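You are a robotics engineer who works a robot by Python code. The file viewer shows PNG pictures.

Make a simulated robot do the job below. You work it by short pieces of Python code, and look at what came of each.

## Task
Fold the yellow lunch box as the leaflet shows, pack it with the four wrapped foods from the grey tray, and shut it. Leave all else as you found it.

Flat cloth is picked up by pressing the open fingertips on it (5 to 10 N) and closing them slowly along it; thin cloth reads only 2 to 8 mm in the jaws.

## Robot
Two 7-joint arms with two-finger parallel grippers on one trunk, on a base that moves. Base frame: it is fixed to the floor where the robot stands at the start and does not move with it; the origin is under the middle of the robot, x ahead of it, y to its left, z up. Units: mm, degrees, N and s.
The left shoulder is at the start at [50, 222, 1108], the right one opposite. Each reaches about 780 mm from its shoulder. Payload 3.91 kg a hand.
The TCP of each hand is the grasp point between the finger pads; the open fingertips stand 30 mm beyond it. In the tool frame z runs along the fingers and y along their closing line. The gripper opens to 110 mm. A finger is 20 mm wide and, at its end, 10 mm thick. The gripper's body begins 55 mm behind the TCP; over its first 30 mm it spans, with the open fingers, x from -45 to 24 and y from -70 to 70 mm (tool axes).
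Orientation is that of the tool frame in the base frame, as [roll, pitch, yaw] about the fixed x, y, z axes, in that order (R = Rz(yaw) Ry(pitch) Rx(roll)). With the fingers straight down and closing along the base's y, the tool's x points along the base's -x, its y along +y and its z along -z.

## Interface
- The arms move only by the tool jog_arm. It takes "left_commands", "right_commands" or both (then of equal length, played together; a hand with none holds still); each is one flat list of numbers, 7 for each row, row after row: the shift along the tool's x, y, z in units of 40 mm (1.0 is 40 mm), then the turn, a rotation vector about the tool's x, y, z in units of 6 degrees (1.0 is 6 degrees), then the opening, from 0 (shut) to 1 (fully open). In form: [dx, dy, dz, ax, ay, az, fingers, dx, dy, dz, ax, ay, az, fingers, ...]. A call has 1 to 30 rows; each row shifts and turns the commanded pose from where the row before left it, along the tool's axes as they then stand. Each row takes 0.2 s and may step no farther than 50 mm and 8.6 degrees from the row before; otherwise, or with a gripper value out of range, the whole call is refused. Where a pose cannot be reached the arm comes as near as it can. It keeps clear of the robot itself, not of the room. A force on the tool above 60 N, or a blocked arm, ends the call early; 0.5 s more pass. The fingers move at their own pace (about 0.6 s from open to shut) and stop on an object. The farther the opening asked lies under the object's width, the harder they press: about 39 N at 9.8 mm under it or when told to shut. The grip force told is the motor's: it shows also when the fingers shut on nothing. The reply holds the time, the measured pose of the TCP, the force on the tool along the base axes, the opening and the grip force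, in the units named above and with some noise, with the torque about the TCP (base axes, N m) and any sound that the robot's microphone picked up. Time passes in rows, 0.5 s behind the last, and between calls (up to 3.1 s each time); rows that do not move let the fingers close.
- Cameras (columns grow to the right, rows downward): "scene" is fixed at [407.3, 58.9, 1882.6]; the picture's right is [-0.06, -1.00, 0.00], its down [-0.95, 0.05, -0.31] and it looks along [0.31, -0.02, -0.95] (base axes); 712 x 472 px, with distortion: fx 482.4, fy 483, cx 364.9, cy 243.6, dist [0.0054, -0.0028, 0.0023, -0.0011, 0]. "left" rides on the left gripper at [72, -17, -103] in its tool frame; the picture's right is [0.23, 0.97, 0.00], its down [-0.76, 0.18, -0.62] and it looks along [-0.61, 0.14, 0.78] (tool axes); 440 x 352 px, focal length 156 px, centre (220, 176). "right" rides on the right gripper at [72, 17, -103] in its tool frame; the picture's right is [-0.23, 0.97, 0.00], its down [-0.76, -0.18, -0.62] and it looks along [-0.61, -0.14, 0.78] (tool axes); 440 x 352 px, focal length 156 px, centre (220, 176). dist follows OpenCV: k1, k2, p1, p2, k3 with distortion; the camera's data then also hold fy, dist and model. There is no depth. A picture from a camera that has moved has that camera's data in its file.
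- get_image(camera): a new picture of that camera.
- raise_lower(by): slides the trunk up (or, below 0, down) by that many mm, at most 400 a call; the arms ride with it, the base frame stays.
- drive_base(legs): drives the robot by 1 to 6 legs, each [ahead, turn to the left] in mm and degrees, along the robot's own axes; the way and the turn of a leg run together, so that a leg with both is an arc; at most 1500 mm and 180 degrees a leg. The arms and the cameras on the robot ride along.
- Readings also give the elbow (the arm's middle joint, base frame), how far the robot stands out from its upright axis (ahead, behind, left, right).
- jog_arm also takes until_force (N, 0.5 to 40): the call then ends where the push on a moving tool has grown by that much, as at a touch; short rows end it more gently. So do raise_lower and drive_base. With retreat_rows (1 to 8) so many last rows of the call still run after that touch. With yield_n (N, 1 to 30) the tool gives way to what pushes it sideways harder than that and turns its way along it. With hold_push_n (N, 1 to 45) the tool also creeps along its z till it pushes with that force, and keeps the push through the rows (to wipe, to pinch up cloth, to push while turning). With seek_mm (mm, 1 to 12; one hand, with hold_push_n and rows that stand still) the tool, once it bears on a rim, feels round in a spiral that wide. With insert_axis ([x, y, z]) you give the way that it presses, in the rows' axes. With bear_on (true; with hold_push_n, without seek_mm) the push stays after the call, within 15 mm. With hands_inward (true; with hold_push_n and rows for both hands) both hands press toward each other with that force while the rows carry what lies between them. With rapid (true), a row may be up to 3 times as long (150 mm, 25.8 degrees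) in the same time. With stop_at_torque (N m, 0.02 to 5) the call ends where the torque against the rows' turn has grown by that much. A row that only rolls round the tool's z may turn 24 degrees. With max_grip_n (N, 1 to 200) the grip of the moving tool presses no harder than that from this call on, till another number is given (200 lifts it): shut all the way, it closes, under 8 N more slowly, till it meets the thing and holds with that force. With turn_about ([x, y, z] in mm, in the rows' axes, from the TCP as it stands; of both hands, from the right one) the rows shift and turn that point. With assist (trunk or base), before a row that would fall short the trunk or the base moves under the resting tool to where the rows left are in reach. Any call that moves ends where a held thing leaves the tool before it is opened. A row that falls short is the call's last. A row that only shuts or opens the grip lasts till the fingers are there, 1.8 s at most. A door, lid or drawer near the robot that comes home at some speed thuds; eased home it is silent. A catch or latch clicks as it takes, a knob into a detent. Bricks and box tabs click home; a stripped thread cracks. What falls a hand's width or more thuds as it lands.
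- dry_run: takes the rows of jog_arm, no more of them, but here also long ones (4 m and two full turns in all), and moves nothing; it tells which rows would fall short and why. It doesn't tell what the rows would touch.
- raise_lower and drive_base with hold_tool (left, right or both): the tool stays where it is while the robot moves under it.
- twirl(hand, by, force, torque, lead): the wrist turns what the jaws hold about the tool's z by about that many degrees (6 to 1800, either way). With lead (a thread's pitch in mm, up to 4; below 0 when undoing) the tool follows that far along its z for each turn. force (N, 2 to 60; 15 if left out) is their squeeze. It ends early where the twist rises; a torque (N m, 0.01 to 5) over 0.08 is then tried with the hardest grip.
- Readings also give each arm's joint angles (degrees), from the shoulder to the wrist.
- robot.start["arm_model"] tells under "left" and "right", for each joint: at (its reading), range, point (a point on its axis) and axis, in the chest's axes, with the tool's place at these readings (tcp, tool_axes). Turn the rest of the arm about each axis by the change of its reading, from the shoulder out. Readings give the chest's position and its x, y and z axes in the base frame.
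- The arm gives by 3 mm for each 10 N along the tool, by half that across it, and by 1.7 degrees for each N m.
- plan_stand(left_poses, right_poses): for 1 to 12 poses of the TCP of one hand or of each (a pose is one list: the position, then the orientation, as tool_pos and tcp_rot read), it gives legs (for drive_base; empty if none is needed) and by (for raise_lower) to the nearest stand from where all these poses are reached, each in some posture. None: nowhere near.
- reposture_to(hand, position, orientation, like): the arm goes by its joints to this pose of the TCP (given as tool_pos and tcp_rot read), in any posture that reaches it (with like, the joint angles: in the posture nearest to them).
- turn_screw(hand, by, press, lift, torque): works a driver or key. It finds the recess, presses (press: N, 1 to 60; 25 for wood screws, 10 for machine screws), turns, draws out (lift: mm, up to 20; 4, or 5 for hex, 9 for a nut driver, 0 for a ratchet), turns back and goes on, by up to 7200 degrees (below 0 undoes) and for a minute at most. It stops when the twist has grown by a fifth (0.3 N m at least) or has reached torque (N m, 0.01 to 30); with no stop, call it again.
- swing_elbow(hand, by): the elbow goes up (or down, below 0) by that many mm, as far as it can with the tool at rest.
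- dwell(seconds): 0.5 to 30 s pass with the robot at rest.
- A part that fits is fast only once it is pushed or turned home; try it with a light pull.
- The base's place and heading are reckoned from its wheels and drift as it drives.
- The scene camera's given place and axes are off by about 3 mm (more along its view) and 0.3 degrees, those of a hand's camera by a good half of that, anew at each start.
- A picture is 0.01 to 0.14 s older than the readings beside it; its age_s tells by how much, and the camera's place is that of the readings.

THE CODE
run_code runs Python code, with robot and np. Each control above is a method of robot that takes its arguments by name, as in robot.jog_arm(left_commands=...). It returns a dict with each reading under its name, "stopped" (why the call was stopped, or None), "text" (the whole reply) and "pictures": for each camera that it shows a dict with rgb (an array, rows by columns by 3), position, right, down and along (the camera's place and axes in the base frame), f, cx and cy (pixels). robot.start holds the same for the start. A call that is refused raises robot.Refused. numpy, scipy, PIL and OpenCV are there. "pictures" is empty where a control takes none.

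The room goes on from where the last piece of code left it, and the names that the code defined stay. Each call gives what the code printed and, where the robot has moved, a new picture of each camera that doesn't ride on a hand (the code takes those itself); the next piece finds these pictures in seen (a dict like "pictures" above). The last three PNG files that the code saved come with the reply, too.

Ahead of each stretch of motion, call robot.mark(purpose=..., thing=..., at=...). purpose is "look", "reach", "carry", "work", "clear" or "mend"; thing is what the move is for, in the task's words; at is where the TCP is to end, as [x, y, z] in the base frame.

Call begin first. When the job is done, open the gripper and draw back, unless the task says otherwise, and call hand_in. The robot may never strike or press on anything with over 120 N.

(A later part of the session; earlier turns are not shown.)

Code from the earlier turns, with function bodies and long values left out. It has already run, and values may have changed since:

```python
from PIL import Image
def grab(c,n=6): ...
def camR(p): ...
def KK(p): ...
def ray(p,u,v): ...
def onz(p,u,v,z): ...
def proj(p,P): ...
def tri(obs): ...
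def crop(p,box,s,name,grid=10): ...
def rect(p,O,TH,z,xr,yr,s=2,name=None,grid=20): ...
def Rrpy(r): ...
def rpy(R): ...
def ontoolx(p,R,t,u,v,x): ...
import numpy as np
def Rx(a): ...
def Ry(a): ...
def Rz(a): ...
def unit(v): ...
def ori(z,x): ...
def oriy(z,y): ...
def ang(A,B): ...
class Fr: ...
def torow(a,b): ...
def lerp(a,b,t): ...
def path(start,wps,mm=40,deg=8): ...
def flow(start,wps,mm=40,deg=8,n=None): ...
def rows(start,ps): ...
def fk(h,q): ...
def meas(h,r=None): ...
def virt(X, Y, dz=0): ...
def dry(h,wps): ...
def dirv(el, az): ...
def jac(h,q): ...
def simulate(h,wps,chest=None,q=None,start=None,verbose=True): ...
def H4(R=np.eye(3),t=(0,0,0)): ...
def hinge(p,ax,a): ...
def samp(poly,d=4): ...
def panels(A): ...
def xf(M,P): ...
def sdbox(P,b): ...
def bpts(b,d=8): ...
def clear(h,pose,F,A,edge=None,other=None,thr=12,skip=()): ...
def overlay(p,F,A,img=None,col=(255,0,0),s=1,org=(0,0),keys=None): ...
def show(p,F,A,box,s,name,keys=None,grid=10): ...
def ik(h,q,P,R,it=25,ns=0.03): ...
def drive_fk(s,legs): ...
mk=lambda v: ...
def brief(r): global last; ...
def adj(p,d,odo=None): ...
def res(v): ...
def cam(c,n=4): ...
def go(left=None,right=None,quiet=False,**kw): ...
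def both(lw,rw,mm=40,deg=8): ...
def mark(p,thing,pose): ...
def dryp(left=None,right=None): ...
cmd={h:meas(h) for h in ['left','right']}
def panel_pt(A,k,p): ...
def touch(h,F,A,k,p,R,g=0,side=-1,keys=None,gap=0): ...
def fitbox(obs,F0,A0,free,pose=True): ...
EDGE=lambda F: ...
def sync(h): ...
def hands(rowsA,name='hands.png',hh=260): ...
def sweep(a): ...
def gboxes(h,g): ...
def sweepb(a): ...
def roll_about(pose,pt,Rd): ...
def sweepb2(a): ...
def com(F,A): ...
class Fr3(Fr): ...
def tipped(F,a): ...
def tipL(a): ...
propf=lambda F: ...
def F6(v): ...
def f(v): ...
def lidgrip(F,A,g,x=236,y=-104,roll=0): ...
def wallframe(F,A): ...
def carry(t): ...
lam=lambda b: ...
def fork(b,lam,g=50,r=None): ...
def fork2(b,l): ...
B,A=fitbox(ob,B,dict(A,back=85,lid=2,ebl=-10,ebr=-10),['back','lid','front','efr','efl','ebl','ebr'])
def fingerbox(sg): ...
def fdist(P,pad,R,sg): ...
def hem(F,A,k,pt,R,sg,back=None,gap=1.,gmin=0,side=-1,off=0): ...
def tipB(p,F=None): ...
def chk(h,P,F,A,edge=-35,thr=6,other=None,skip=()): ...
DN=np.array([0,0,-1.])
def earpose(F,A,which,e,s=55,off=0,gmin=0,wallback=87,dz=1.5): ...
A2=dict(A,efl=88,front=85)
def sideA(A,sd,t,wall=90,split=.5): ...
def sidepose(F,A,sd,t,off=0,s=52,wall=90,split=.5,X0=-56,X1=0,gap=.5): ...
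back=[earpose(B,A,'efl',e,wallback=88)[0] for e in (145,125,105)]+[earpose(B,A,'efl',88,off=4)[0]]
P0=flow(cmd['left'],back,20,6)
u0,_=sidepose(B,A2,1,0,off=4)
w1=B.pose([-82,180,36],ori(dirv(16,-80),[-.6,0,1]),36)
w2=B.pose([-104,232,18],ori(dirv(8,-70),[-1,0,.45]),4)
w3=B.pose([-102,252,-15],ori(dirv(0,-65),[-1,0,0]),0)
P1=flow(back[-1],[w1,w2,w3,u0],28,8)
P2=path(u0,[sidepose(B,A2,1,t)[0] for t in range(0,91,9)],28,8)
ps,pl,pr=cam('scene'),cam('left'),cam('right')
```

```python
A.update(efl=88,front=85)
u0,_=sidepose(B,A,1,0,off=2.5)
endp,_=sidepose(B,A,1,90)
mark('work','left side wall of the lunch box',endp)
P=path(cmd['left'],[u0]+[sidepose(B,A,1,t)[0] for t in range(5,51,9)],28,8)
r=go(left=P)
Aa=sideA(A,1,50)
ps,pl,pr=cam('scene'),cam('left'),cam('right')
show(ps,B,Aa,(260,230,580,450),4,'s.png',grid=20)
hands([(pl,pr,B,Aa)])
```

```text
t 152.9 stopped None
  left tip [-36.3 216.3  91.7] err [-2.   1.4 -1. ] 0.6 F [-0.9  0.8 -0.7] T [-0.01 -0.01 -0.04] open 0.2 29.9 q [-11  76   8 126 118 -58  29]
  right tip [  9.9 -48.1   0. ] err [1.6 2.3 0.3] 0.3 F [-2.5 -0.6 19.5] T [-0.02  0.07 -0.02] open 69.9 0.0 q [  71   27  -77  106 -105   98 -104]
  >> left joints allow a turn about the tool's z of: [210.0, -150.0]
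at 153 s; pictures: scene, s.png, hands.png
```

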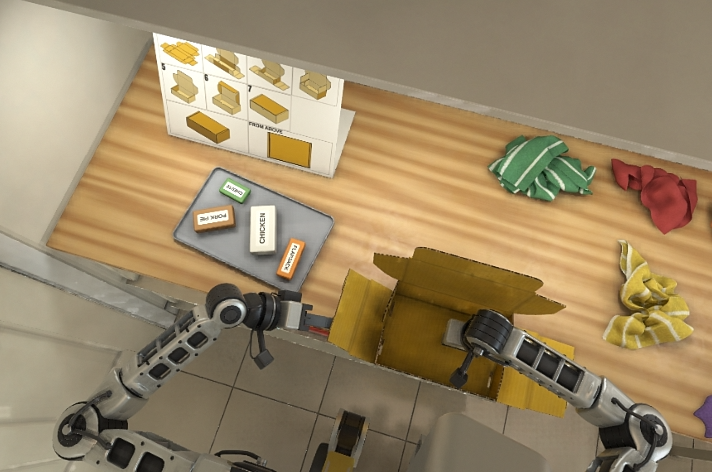

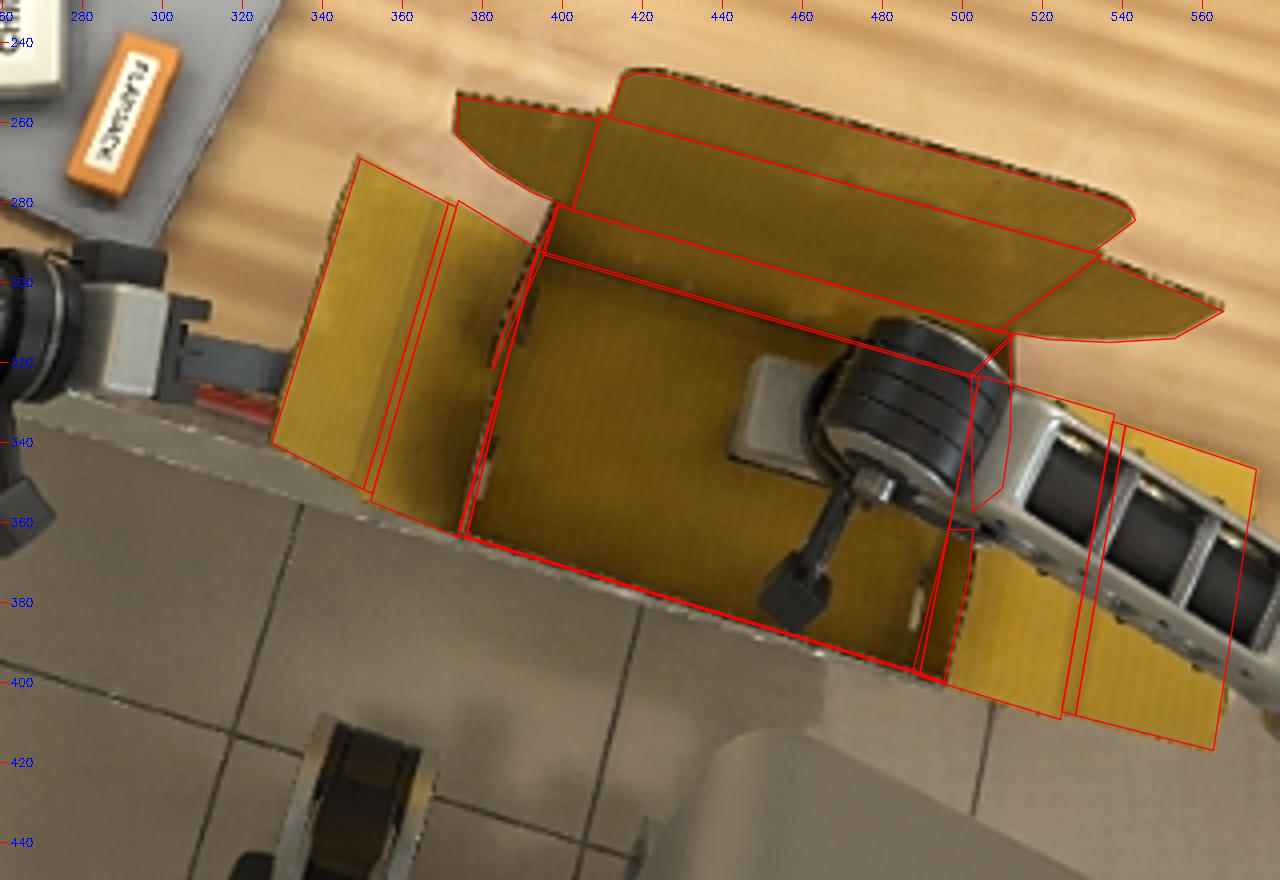

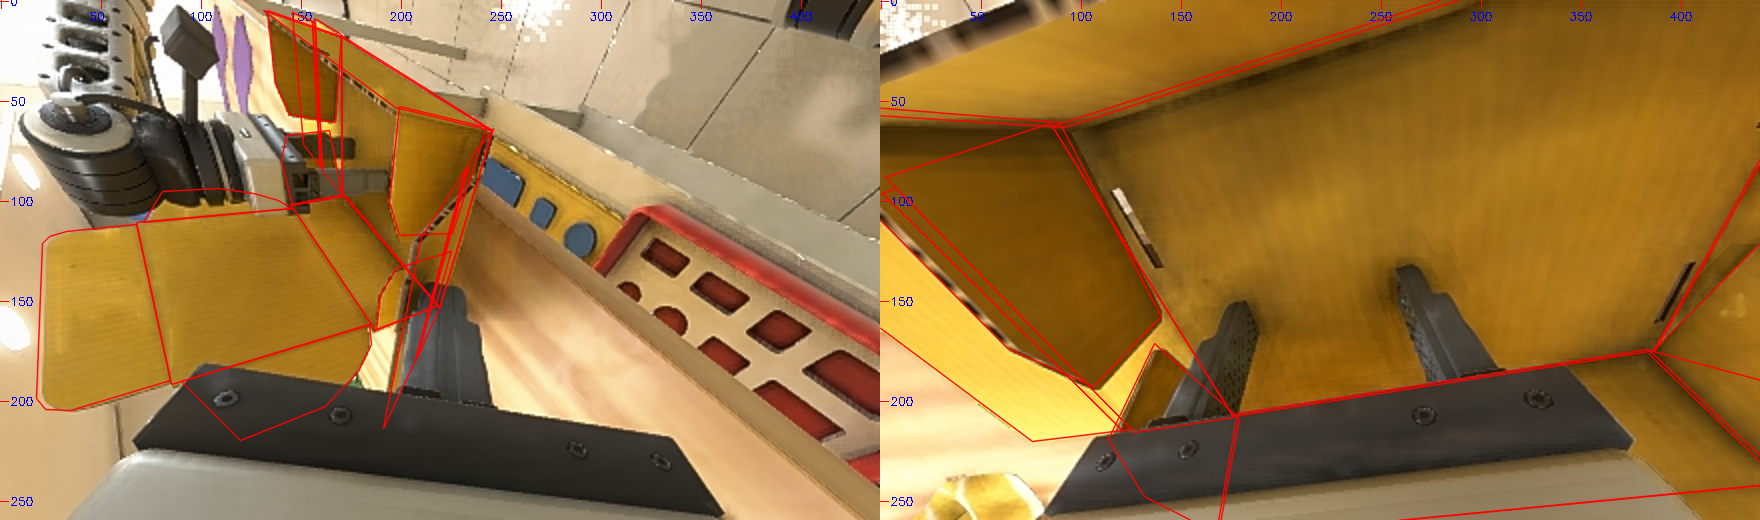

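```python
ts=[58,66,74,82,90,100,110,120,130]
P=path(cmd['left'],[sidepose(B,A,1,t)[0] for t in ts],24,8)
print(dryp(left=P))
r=go(left=P)
Aa=sideA(A,1,130)
ps,pl,pr=cam('scene'),cam('left'),cam('right')
show(ps,B,Aa,(260,230,580,450),4,'s.png',grid=20)
hands([(pl,pr,B,Aa)])
```

```text
every row is in reach
t 155.4 stopped None
  left tip [  0.7 107.3 113.6] err [ 0.4 -1.3  1.3] 0.6 F [0.7 2.2 1.8] T [-0.1   0.02  0.01] open 32.9 0.2 q [  64   39  -49  117   89 -100   72]
  right tip [  9.9 -48.2   0. ] err [1.7 2.2 0.3] 0.3 F [-2.8 -0.7 20.4] T [-0.08  0.08 -0.06] open 69.9 0.1 q [  71   27  -77  106 -106   98 -104]
  >> left joints allow a turn about the tool's z of: [240.0, -100.0]
at 155 s; pictures: scene, s.png, hands.png
```

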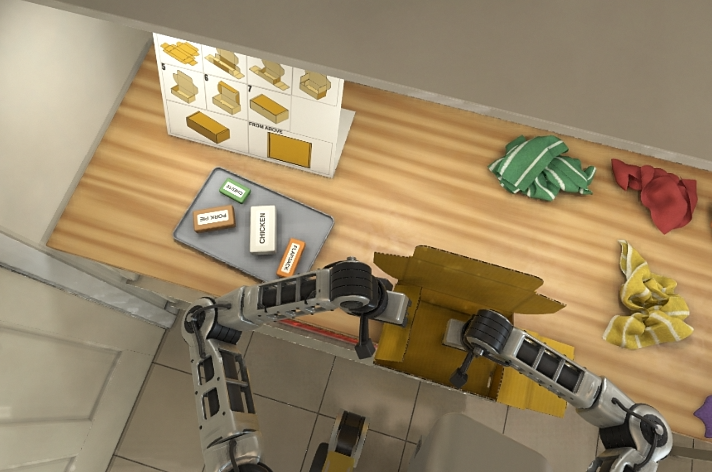

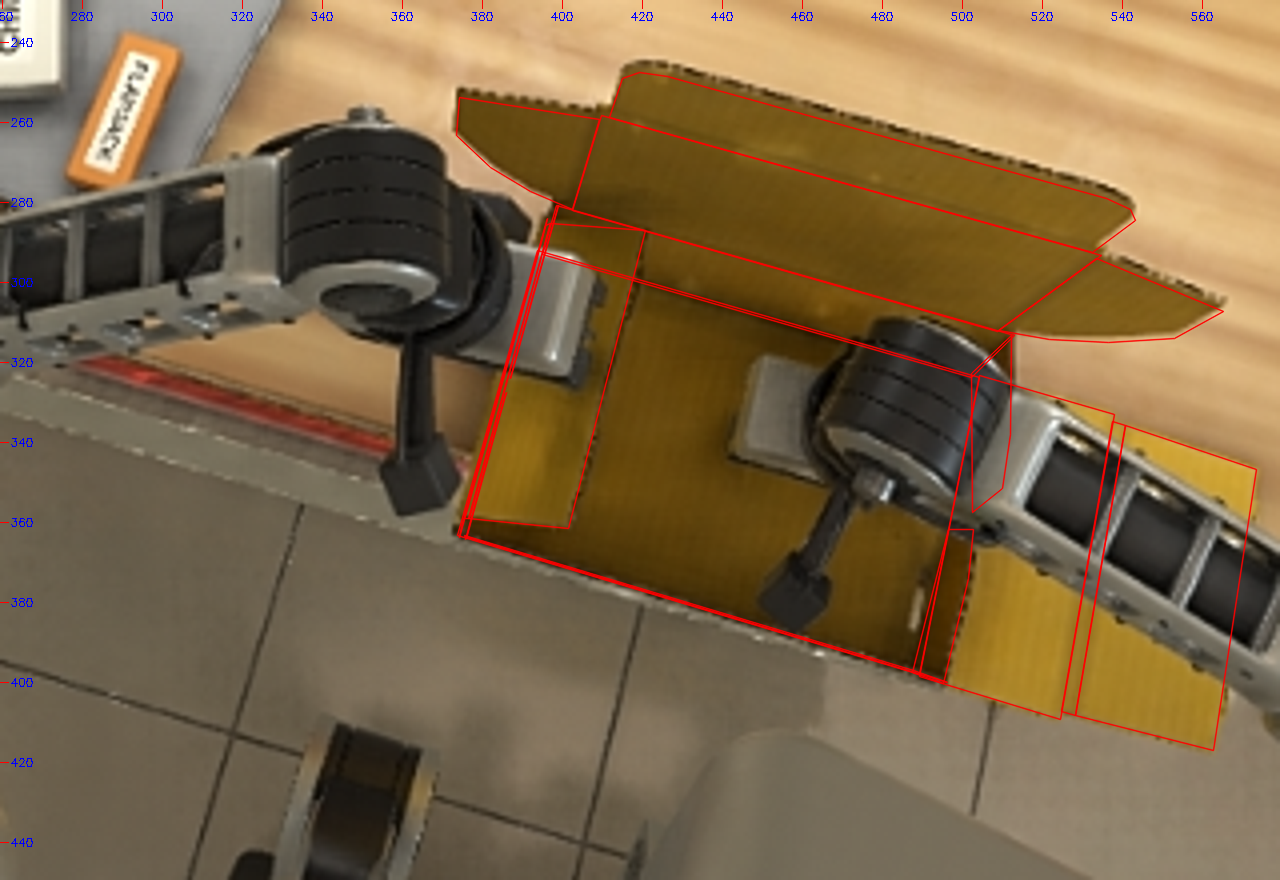

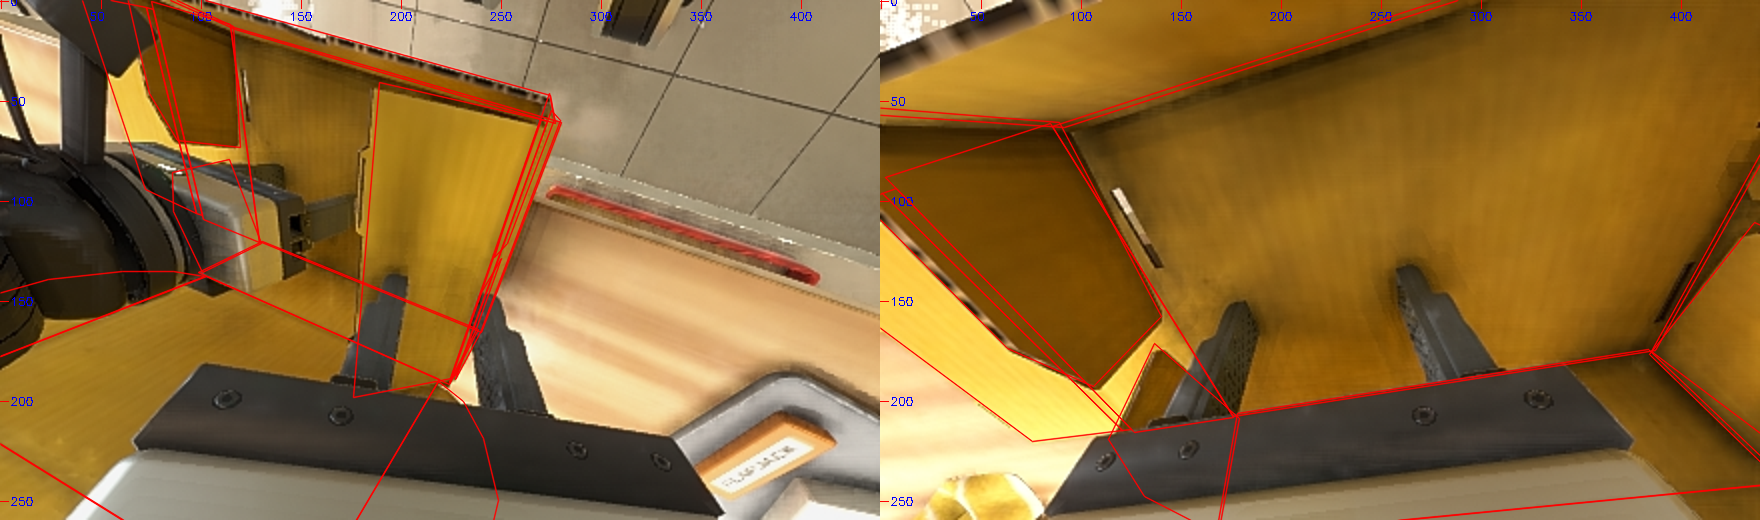

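```python
a=np.hstack([crop(pl,(160,20,320,200),5,None,20),crop(pr,(300,20,440,200),5,None,20)])
Image.fromarray(a).save('a.png')
show(pr,B,Aa,(220,0,440,352),3,'b.png',grid=20);
```

```text
at 155 s; pictures: a.png, b.png
```

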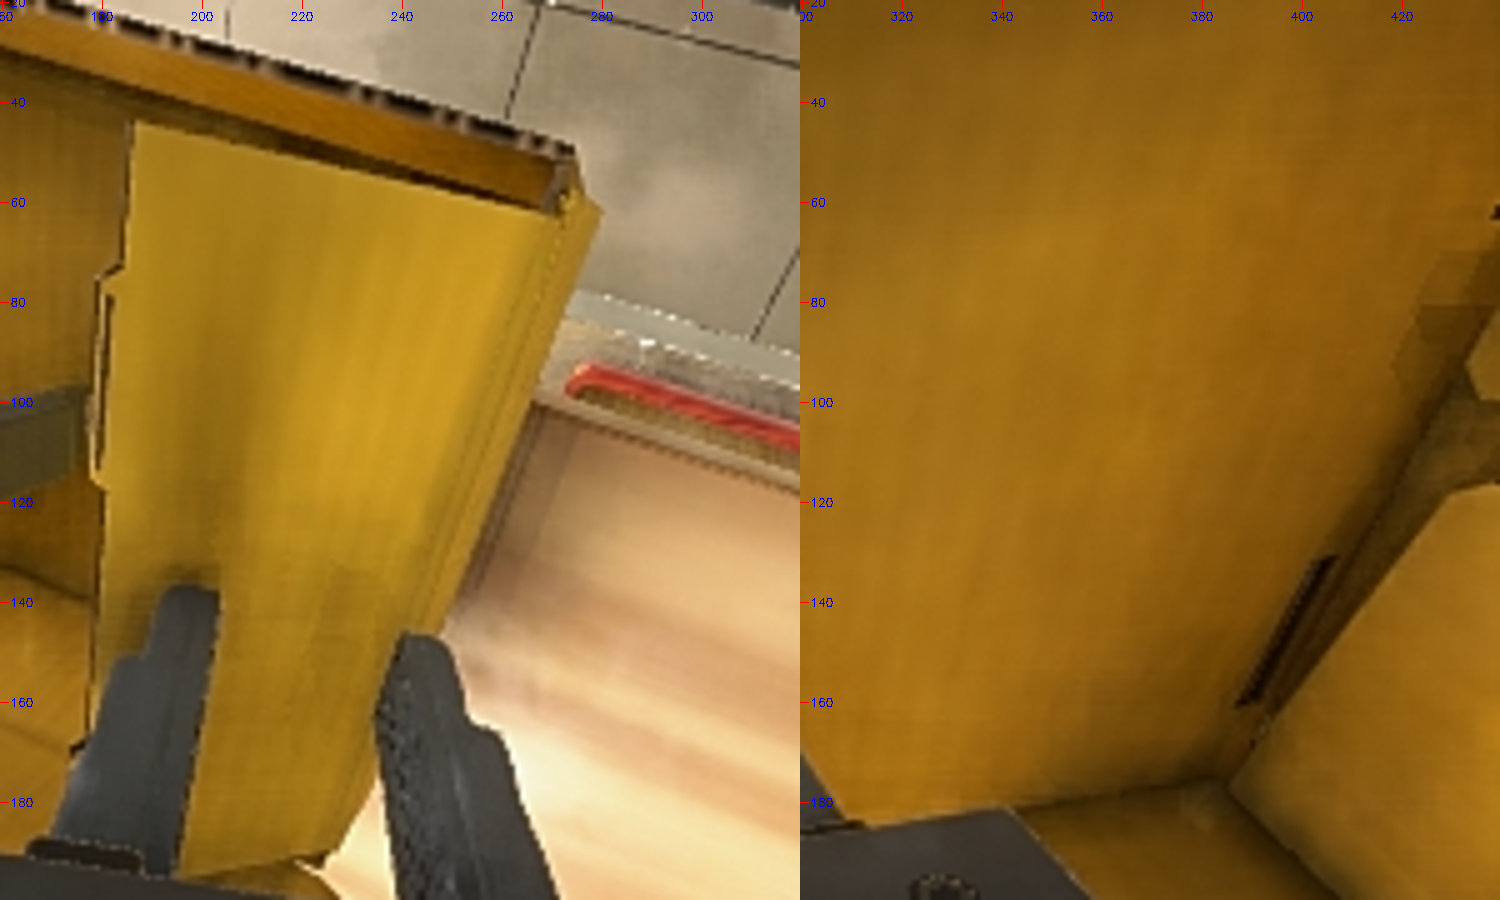

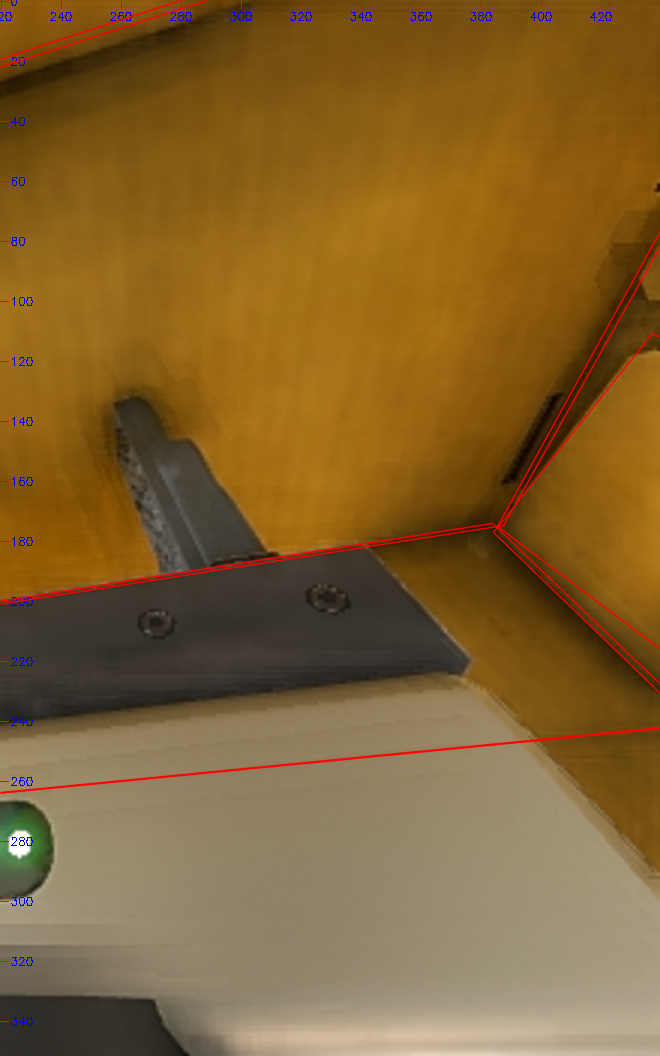

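```python
ts=[141,152,163,174,185,196,207,218]
P=path(cmd['left'],[sidepose(B,A,1,t)[0] for t in ts],24,8)
endp,_=sidepose(B,A,1,268)
mark('work','left inner flap of the lunch box',endp)
r=go(left=P)
Aa=sideA(A,1,218)
ps,pl,pr=cam('scene'),cam('left'),cam('right')
hands([(pl,pr,B,Aa)])
a=np.hstack([crop(pl,(140,0,320,200),5,None,20),crop(pr,(300,20,440,220),5,None,20)])
Image.fromarray(a).save('a.png')
```

```text
t 157.4 stopped None
  left tip [  0.5 101.4  42.9] err [ 0.3 -0.1  0.3] 0.5 F [-1.5 -0.5  2.5] T [-0.1   0.01  0.  ] open 48.0 0.8 q [  67   33  -65  114   79 -102   76]
  right tip [  9.9 -48.2   0. ] err [1.7 2.2 0.3] 0.3 F [-2.7 -0.1 20.2] T [-0.04  0.1   0.02] open 69.9 0.0 q [  71   27  -77  106 -105   99 -104]
  >> left joints allow a turn about the tool's z of: [240.0, -100.0]
at 158 s; pictures: scene, hands.png, a.png
```

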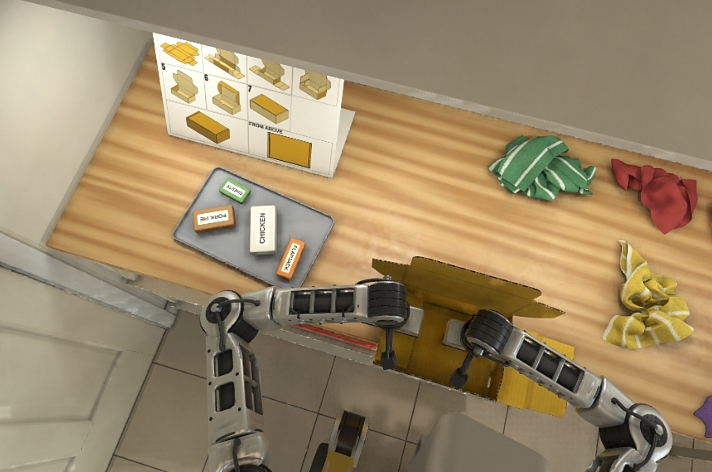

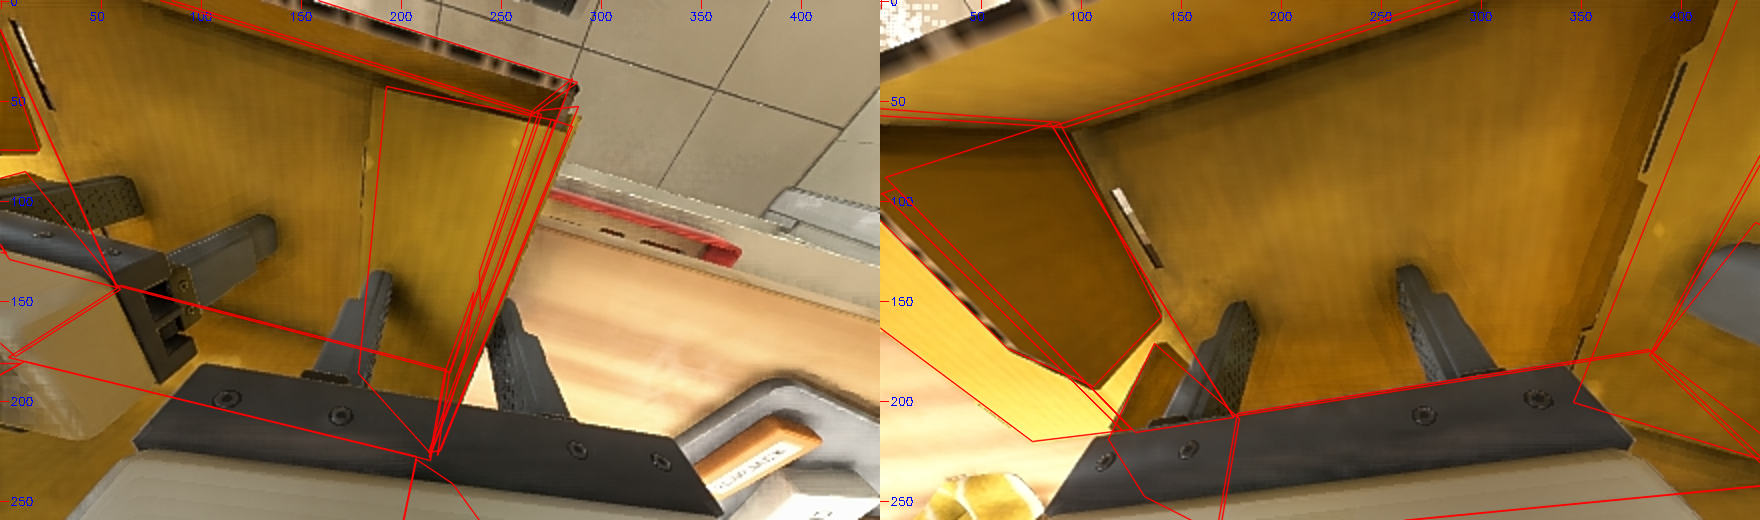

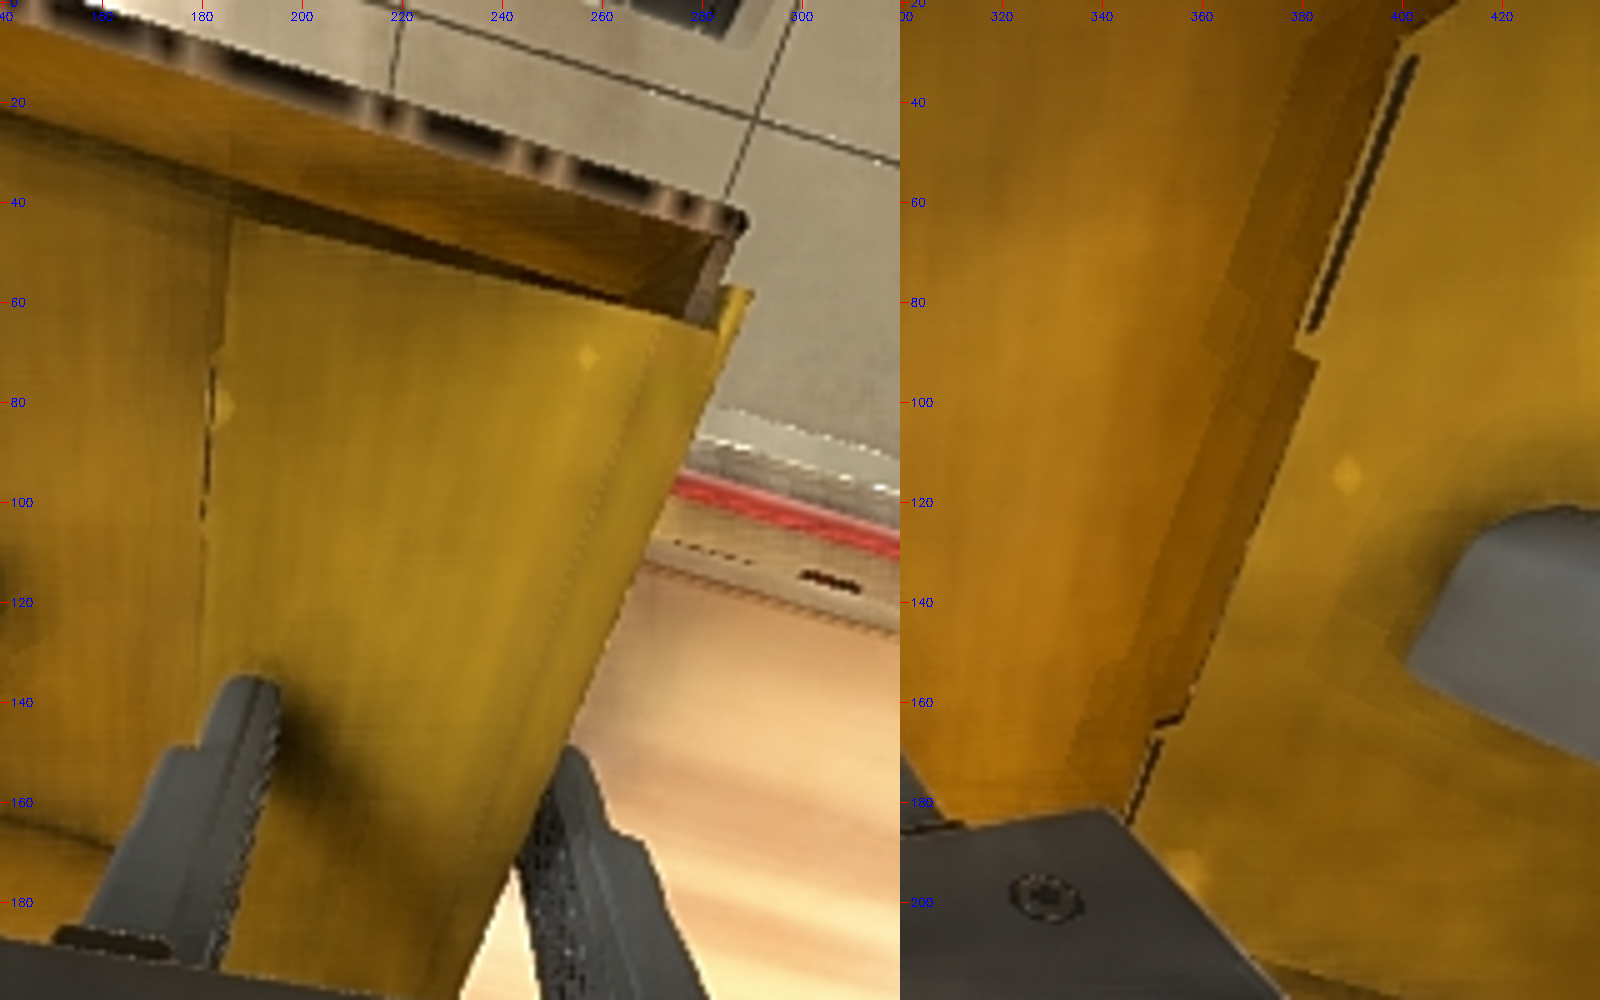

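```python
ts=[228,238,247,254,260,265]
P=[sidepose(B,A,1,t)[0] for t in ts]
Rv=ori(DN,[-1,0,0])
P+=[B.pose([0,119.3,20],Rv,10),B.pose([0,119.6,20],Rv,8)]
r=go(left=P)
Aa=sideA(A,1,270)
ps,pl,pr=cam('scene'),cam('left'),cam('right')
hands([(pl,pr,B,Aa)])
a=np.hstack([crop(pl,(140,0,320,200),5,None,20),crop(pr,(300,20,440,220),5,None,20)])
Image.fromarray(a).save('a.png')
```

```text
t 159.2 stopped None
  left tip [  1.2 116.5  27.2] err [ 1.  -2.2  7.2] 1.6 F [-1.  -6.4 20.2] T [-0.75  0.02  0.05] open 18.5 33.3 q [  71   34  -72  113   78 -101   76]
  right tip [ 10.  -48.2   0. ] err [1.7 2.2 0.3] 0.2 F [-0.7  2.  19.6] T [-0.06  0.08  0.  ] open 69.9 0.1 q [  71   26  -77  106 -105   98 -104]
  >> left joints allow a turn about the tool's z of: [250.0, -100.0]
at 159 s; pictures: scene, hands.png, a.png
```

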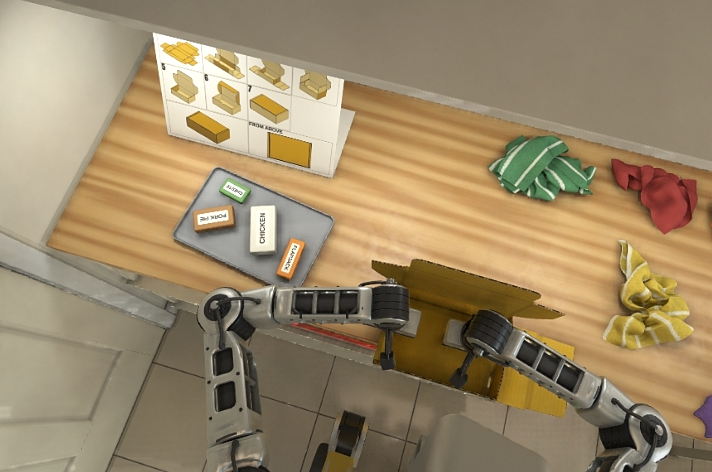

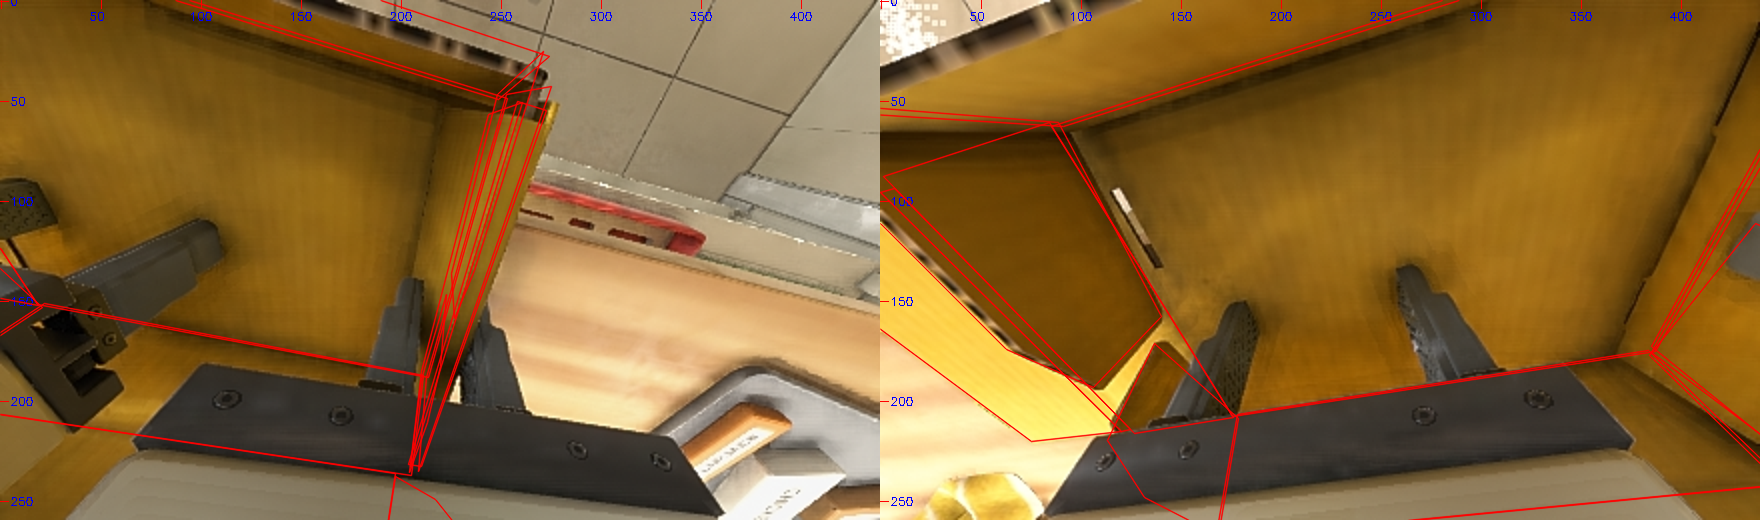

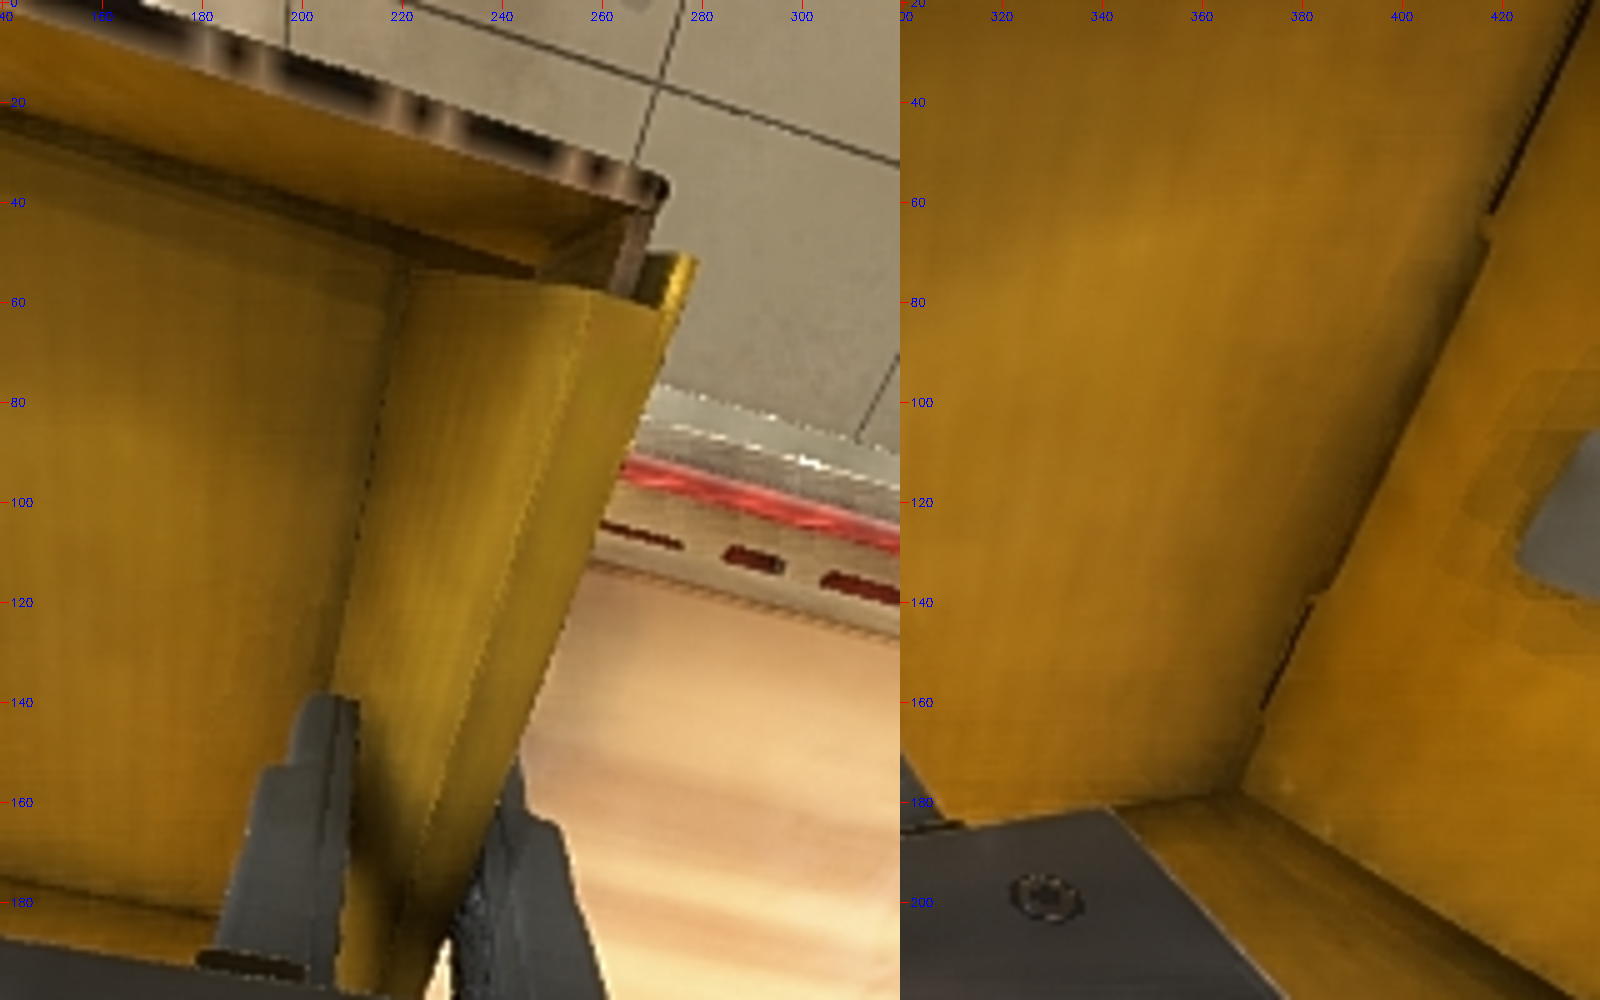

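```python
P=[B.pose([0.5,119,25],Rv,8),B.pose([0.5,119,28.5],Rv,8),B.pose([0.5,119,28.5],Rv,7),B.pose([0.5,119,28.5],Rv,7)]
P=[B.pose([0.5,119,24.5],Rv,8)]+[B.pose([0.5,119,28.5],Rv,8)]*3
r=go(left=P)
ps,pl,pr=cam('scene'),cam('left'),cam('right')
a=np.hstack([crop(pl,(140,0,320,200),5,None,20),crop(pr,(300,20,440,220),5,None,20)])
Image.fromarray(a).save('a.png')
```

```text
t 160.6 stopped None
  left tip [  1.  118.1  29.4] err [ 0.3 -0.4  0.9] 1.0 F [ 2.4 -3.2  3.7] T [-0.56 -0.07 -0.01] open 14.0 22.1 q [  72   34  -74  113   79 -100   76]
  right tip [ 10. -48.   0.] err [1.7 2.3 0.3] 0.3 F [-2.6 -0.3 20.2] T [-0.1   0.1  -0.05] open 69.9 0.1 q [  71   27  -77  106 -105   98 -104]
  >> left joints allow a turn about the tool's z of: [250.0, -100.0]
at 161 s; pictures: scene, a.png
```

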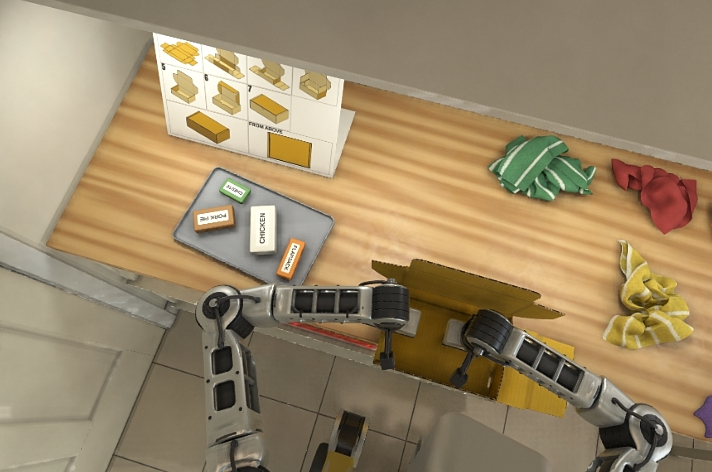

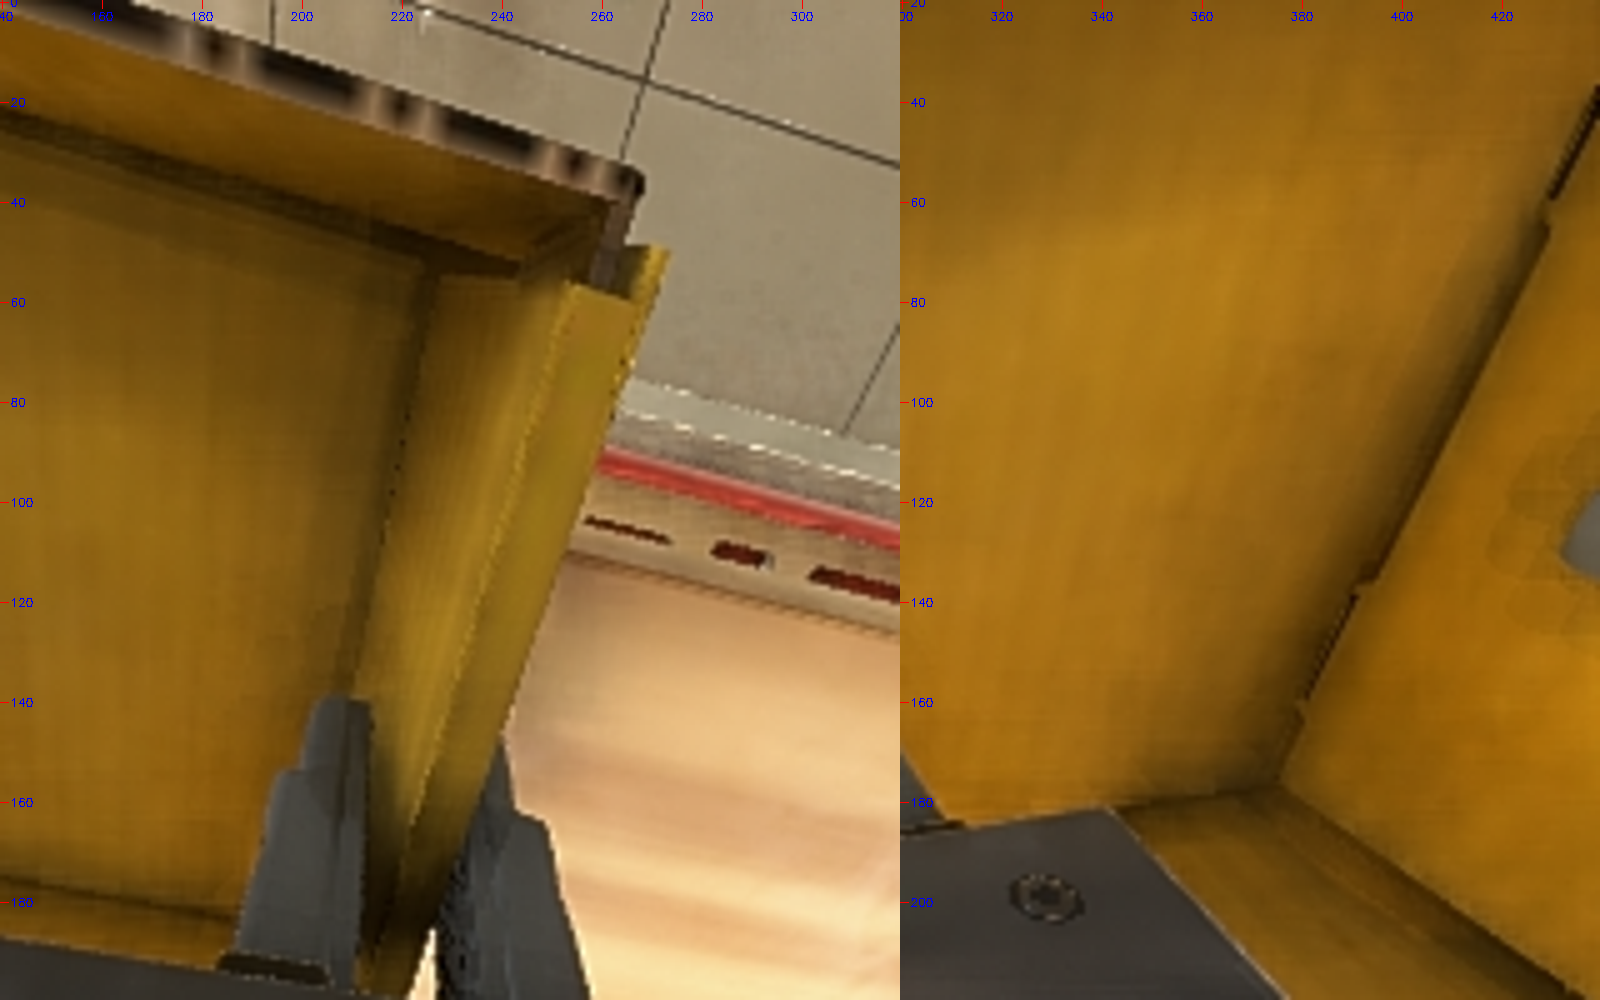

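```python
P=[B.pose([0.5,119.3,30],Rv,3),B.pose([0.5,119.5,30.5],Rv,0),B.pose([0.5,119.5,30.5],Rv,0)]
r=go(left=P)
ps,pl,pr=cam('scene'),cam('left'),cam('right')
a=np.hstack([crop(pl,(140,0,320,200),5,None,20),crop(pr,(300,20,440,220),5,None,20)])
Image.fromarray(a).save('a.png')
hands([(pl,pr,B,Aa)])
```

```text
t 161.4 stopped None
  left tip [  1.9 118.9  30.6] err [ 1.2 -0.7  0.1] 0.5 F [3.  0.6 0.3] T [-0.13 -0.09  0.  ] open 8.5 39.1 q [  73   34  -74  113   79 -101   77]
  right tip [ 10.1 -48.5   0. ] err [1.9 1.9 0.3] 0.4 F [-3.8 -3.9 20.2] T [-0.04  0.14  0.  ] open 69.8 0.1 q [  71   27  -77  106 -105   98 -104]
  >> left joints allow a turn about the tool's z of: [250.0, -100.0]
at 161 s; pictures: scene, a.png, hands.png
```

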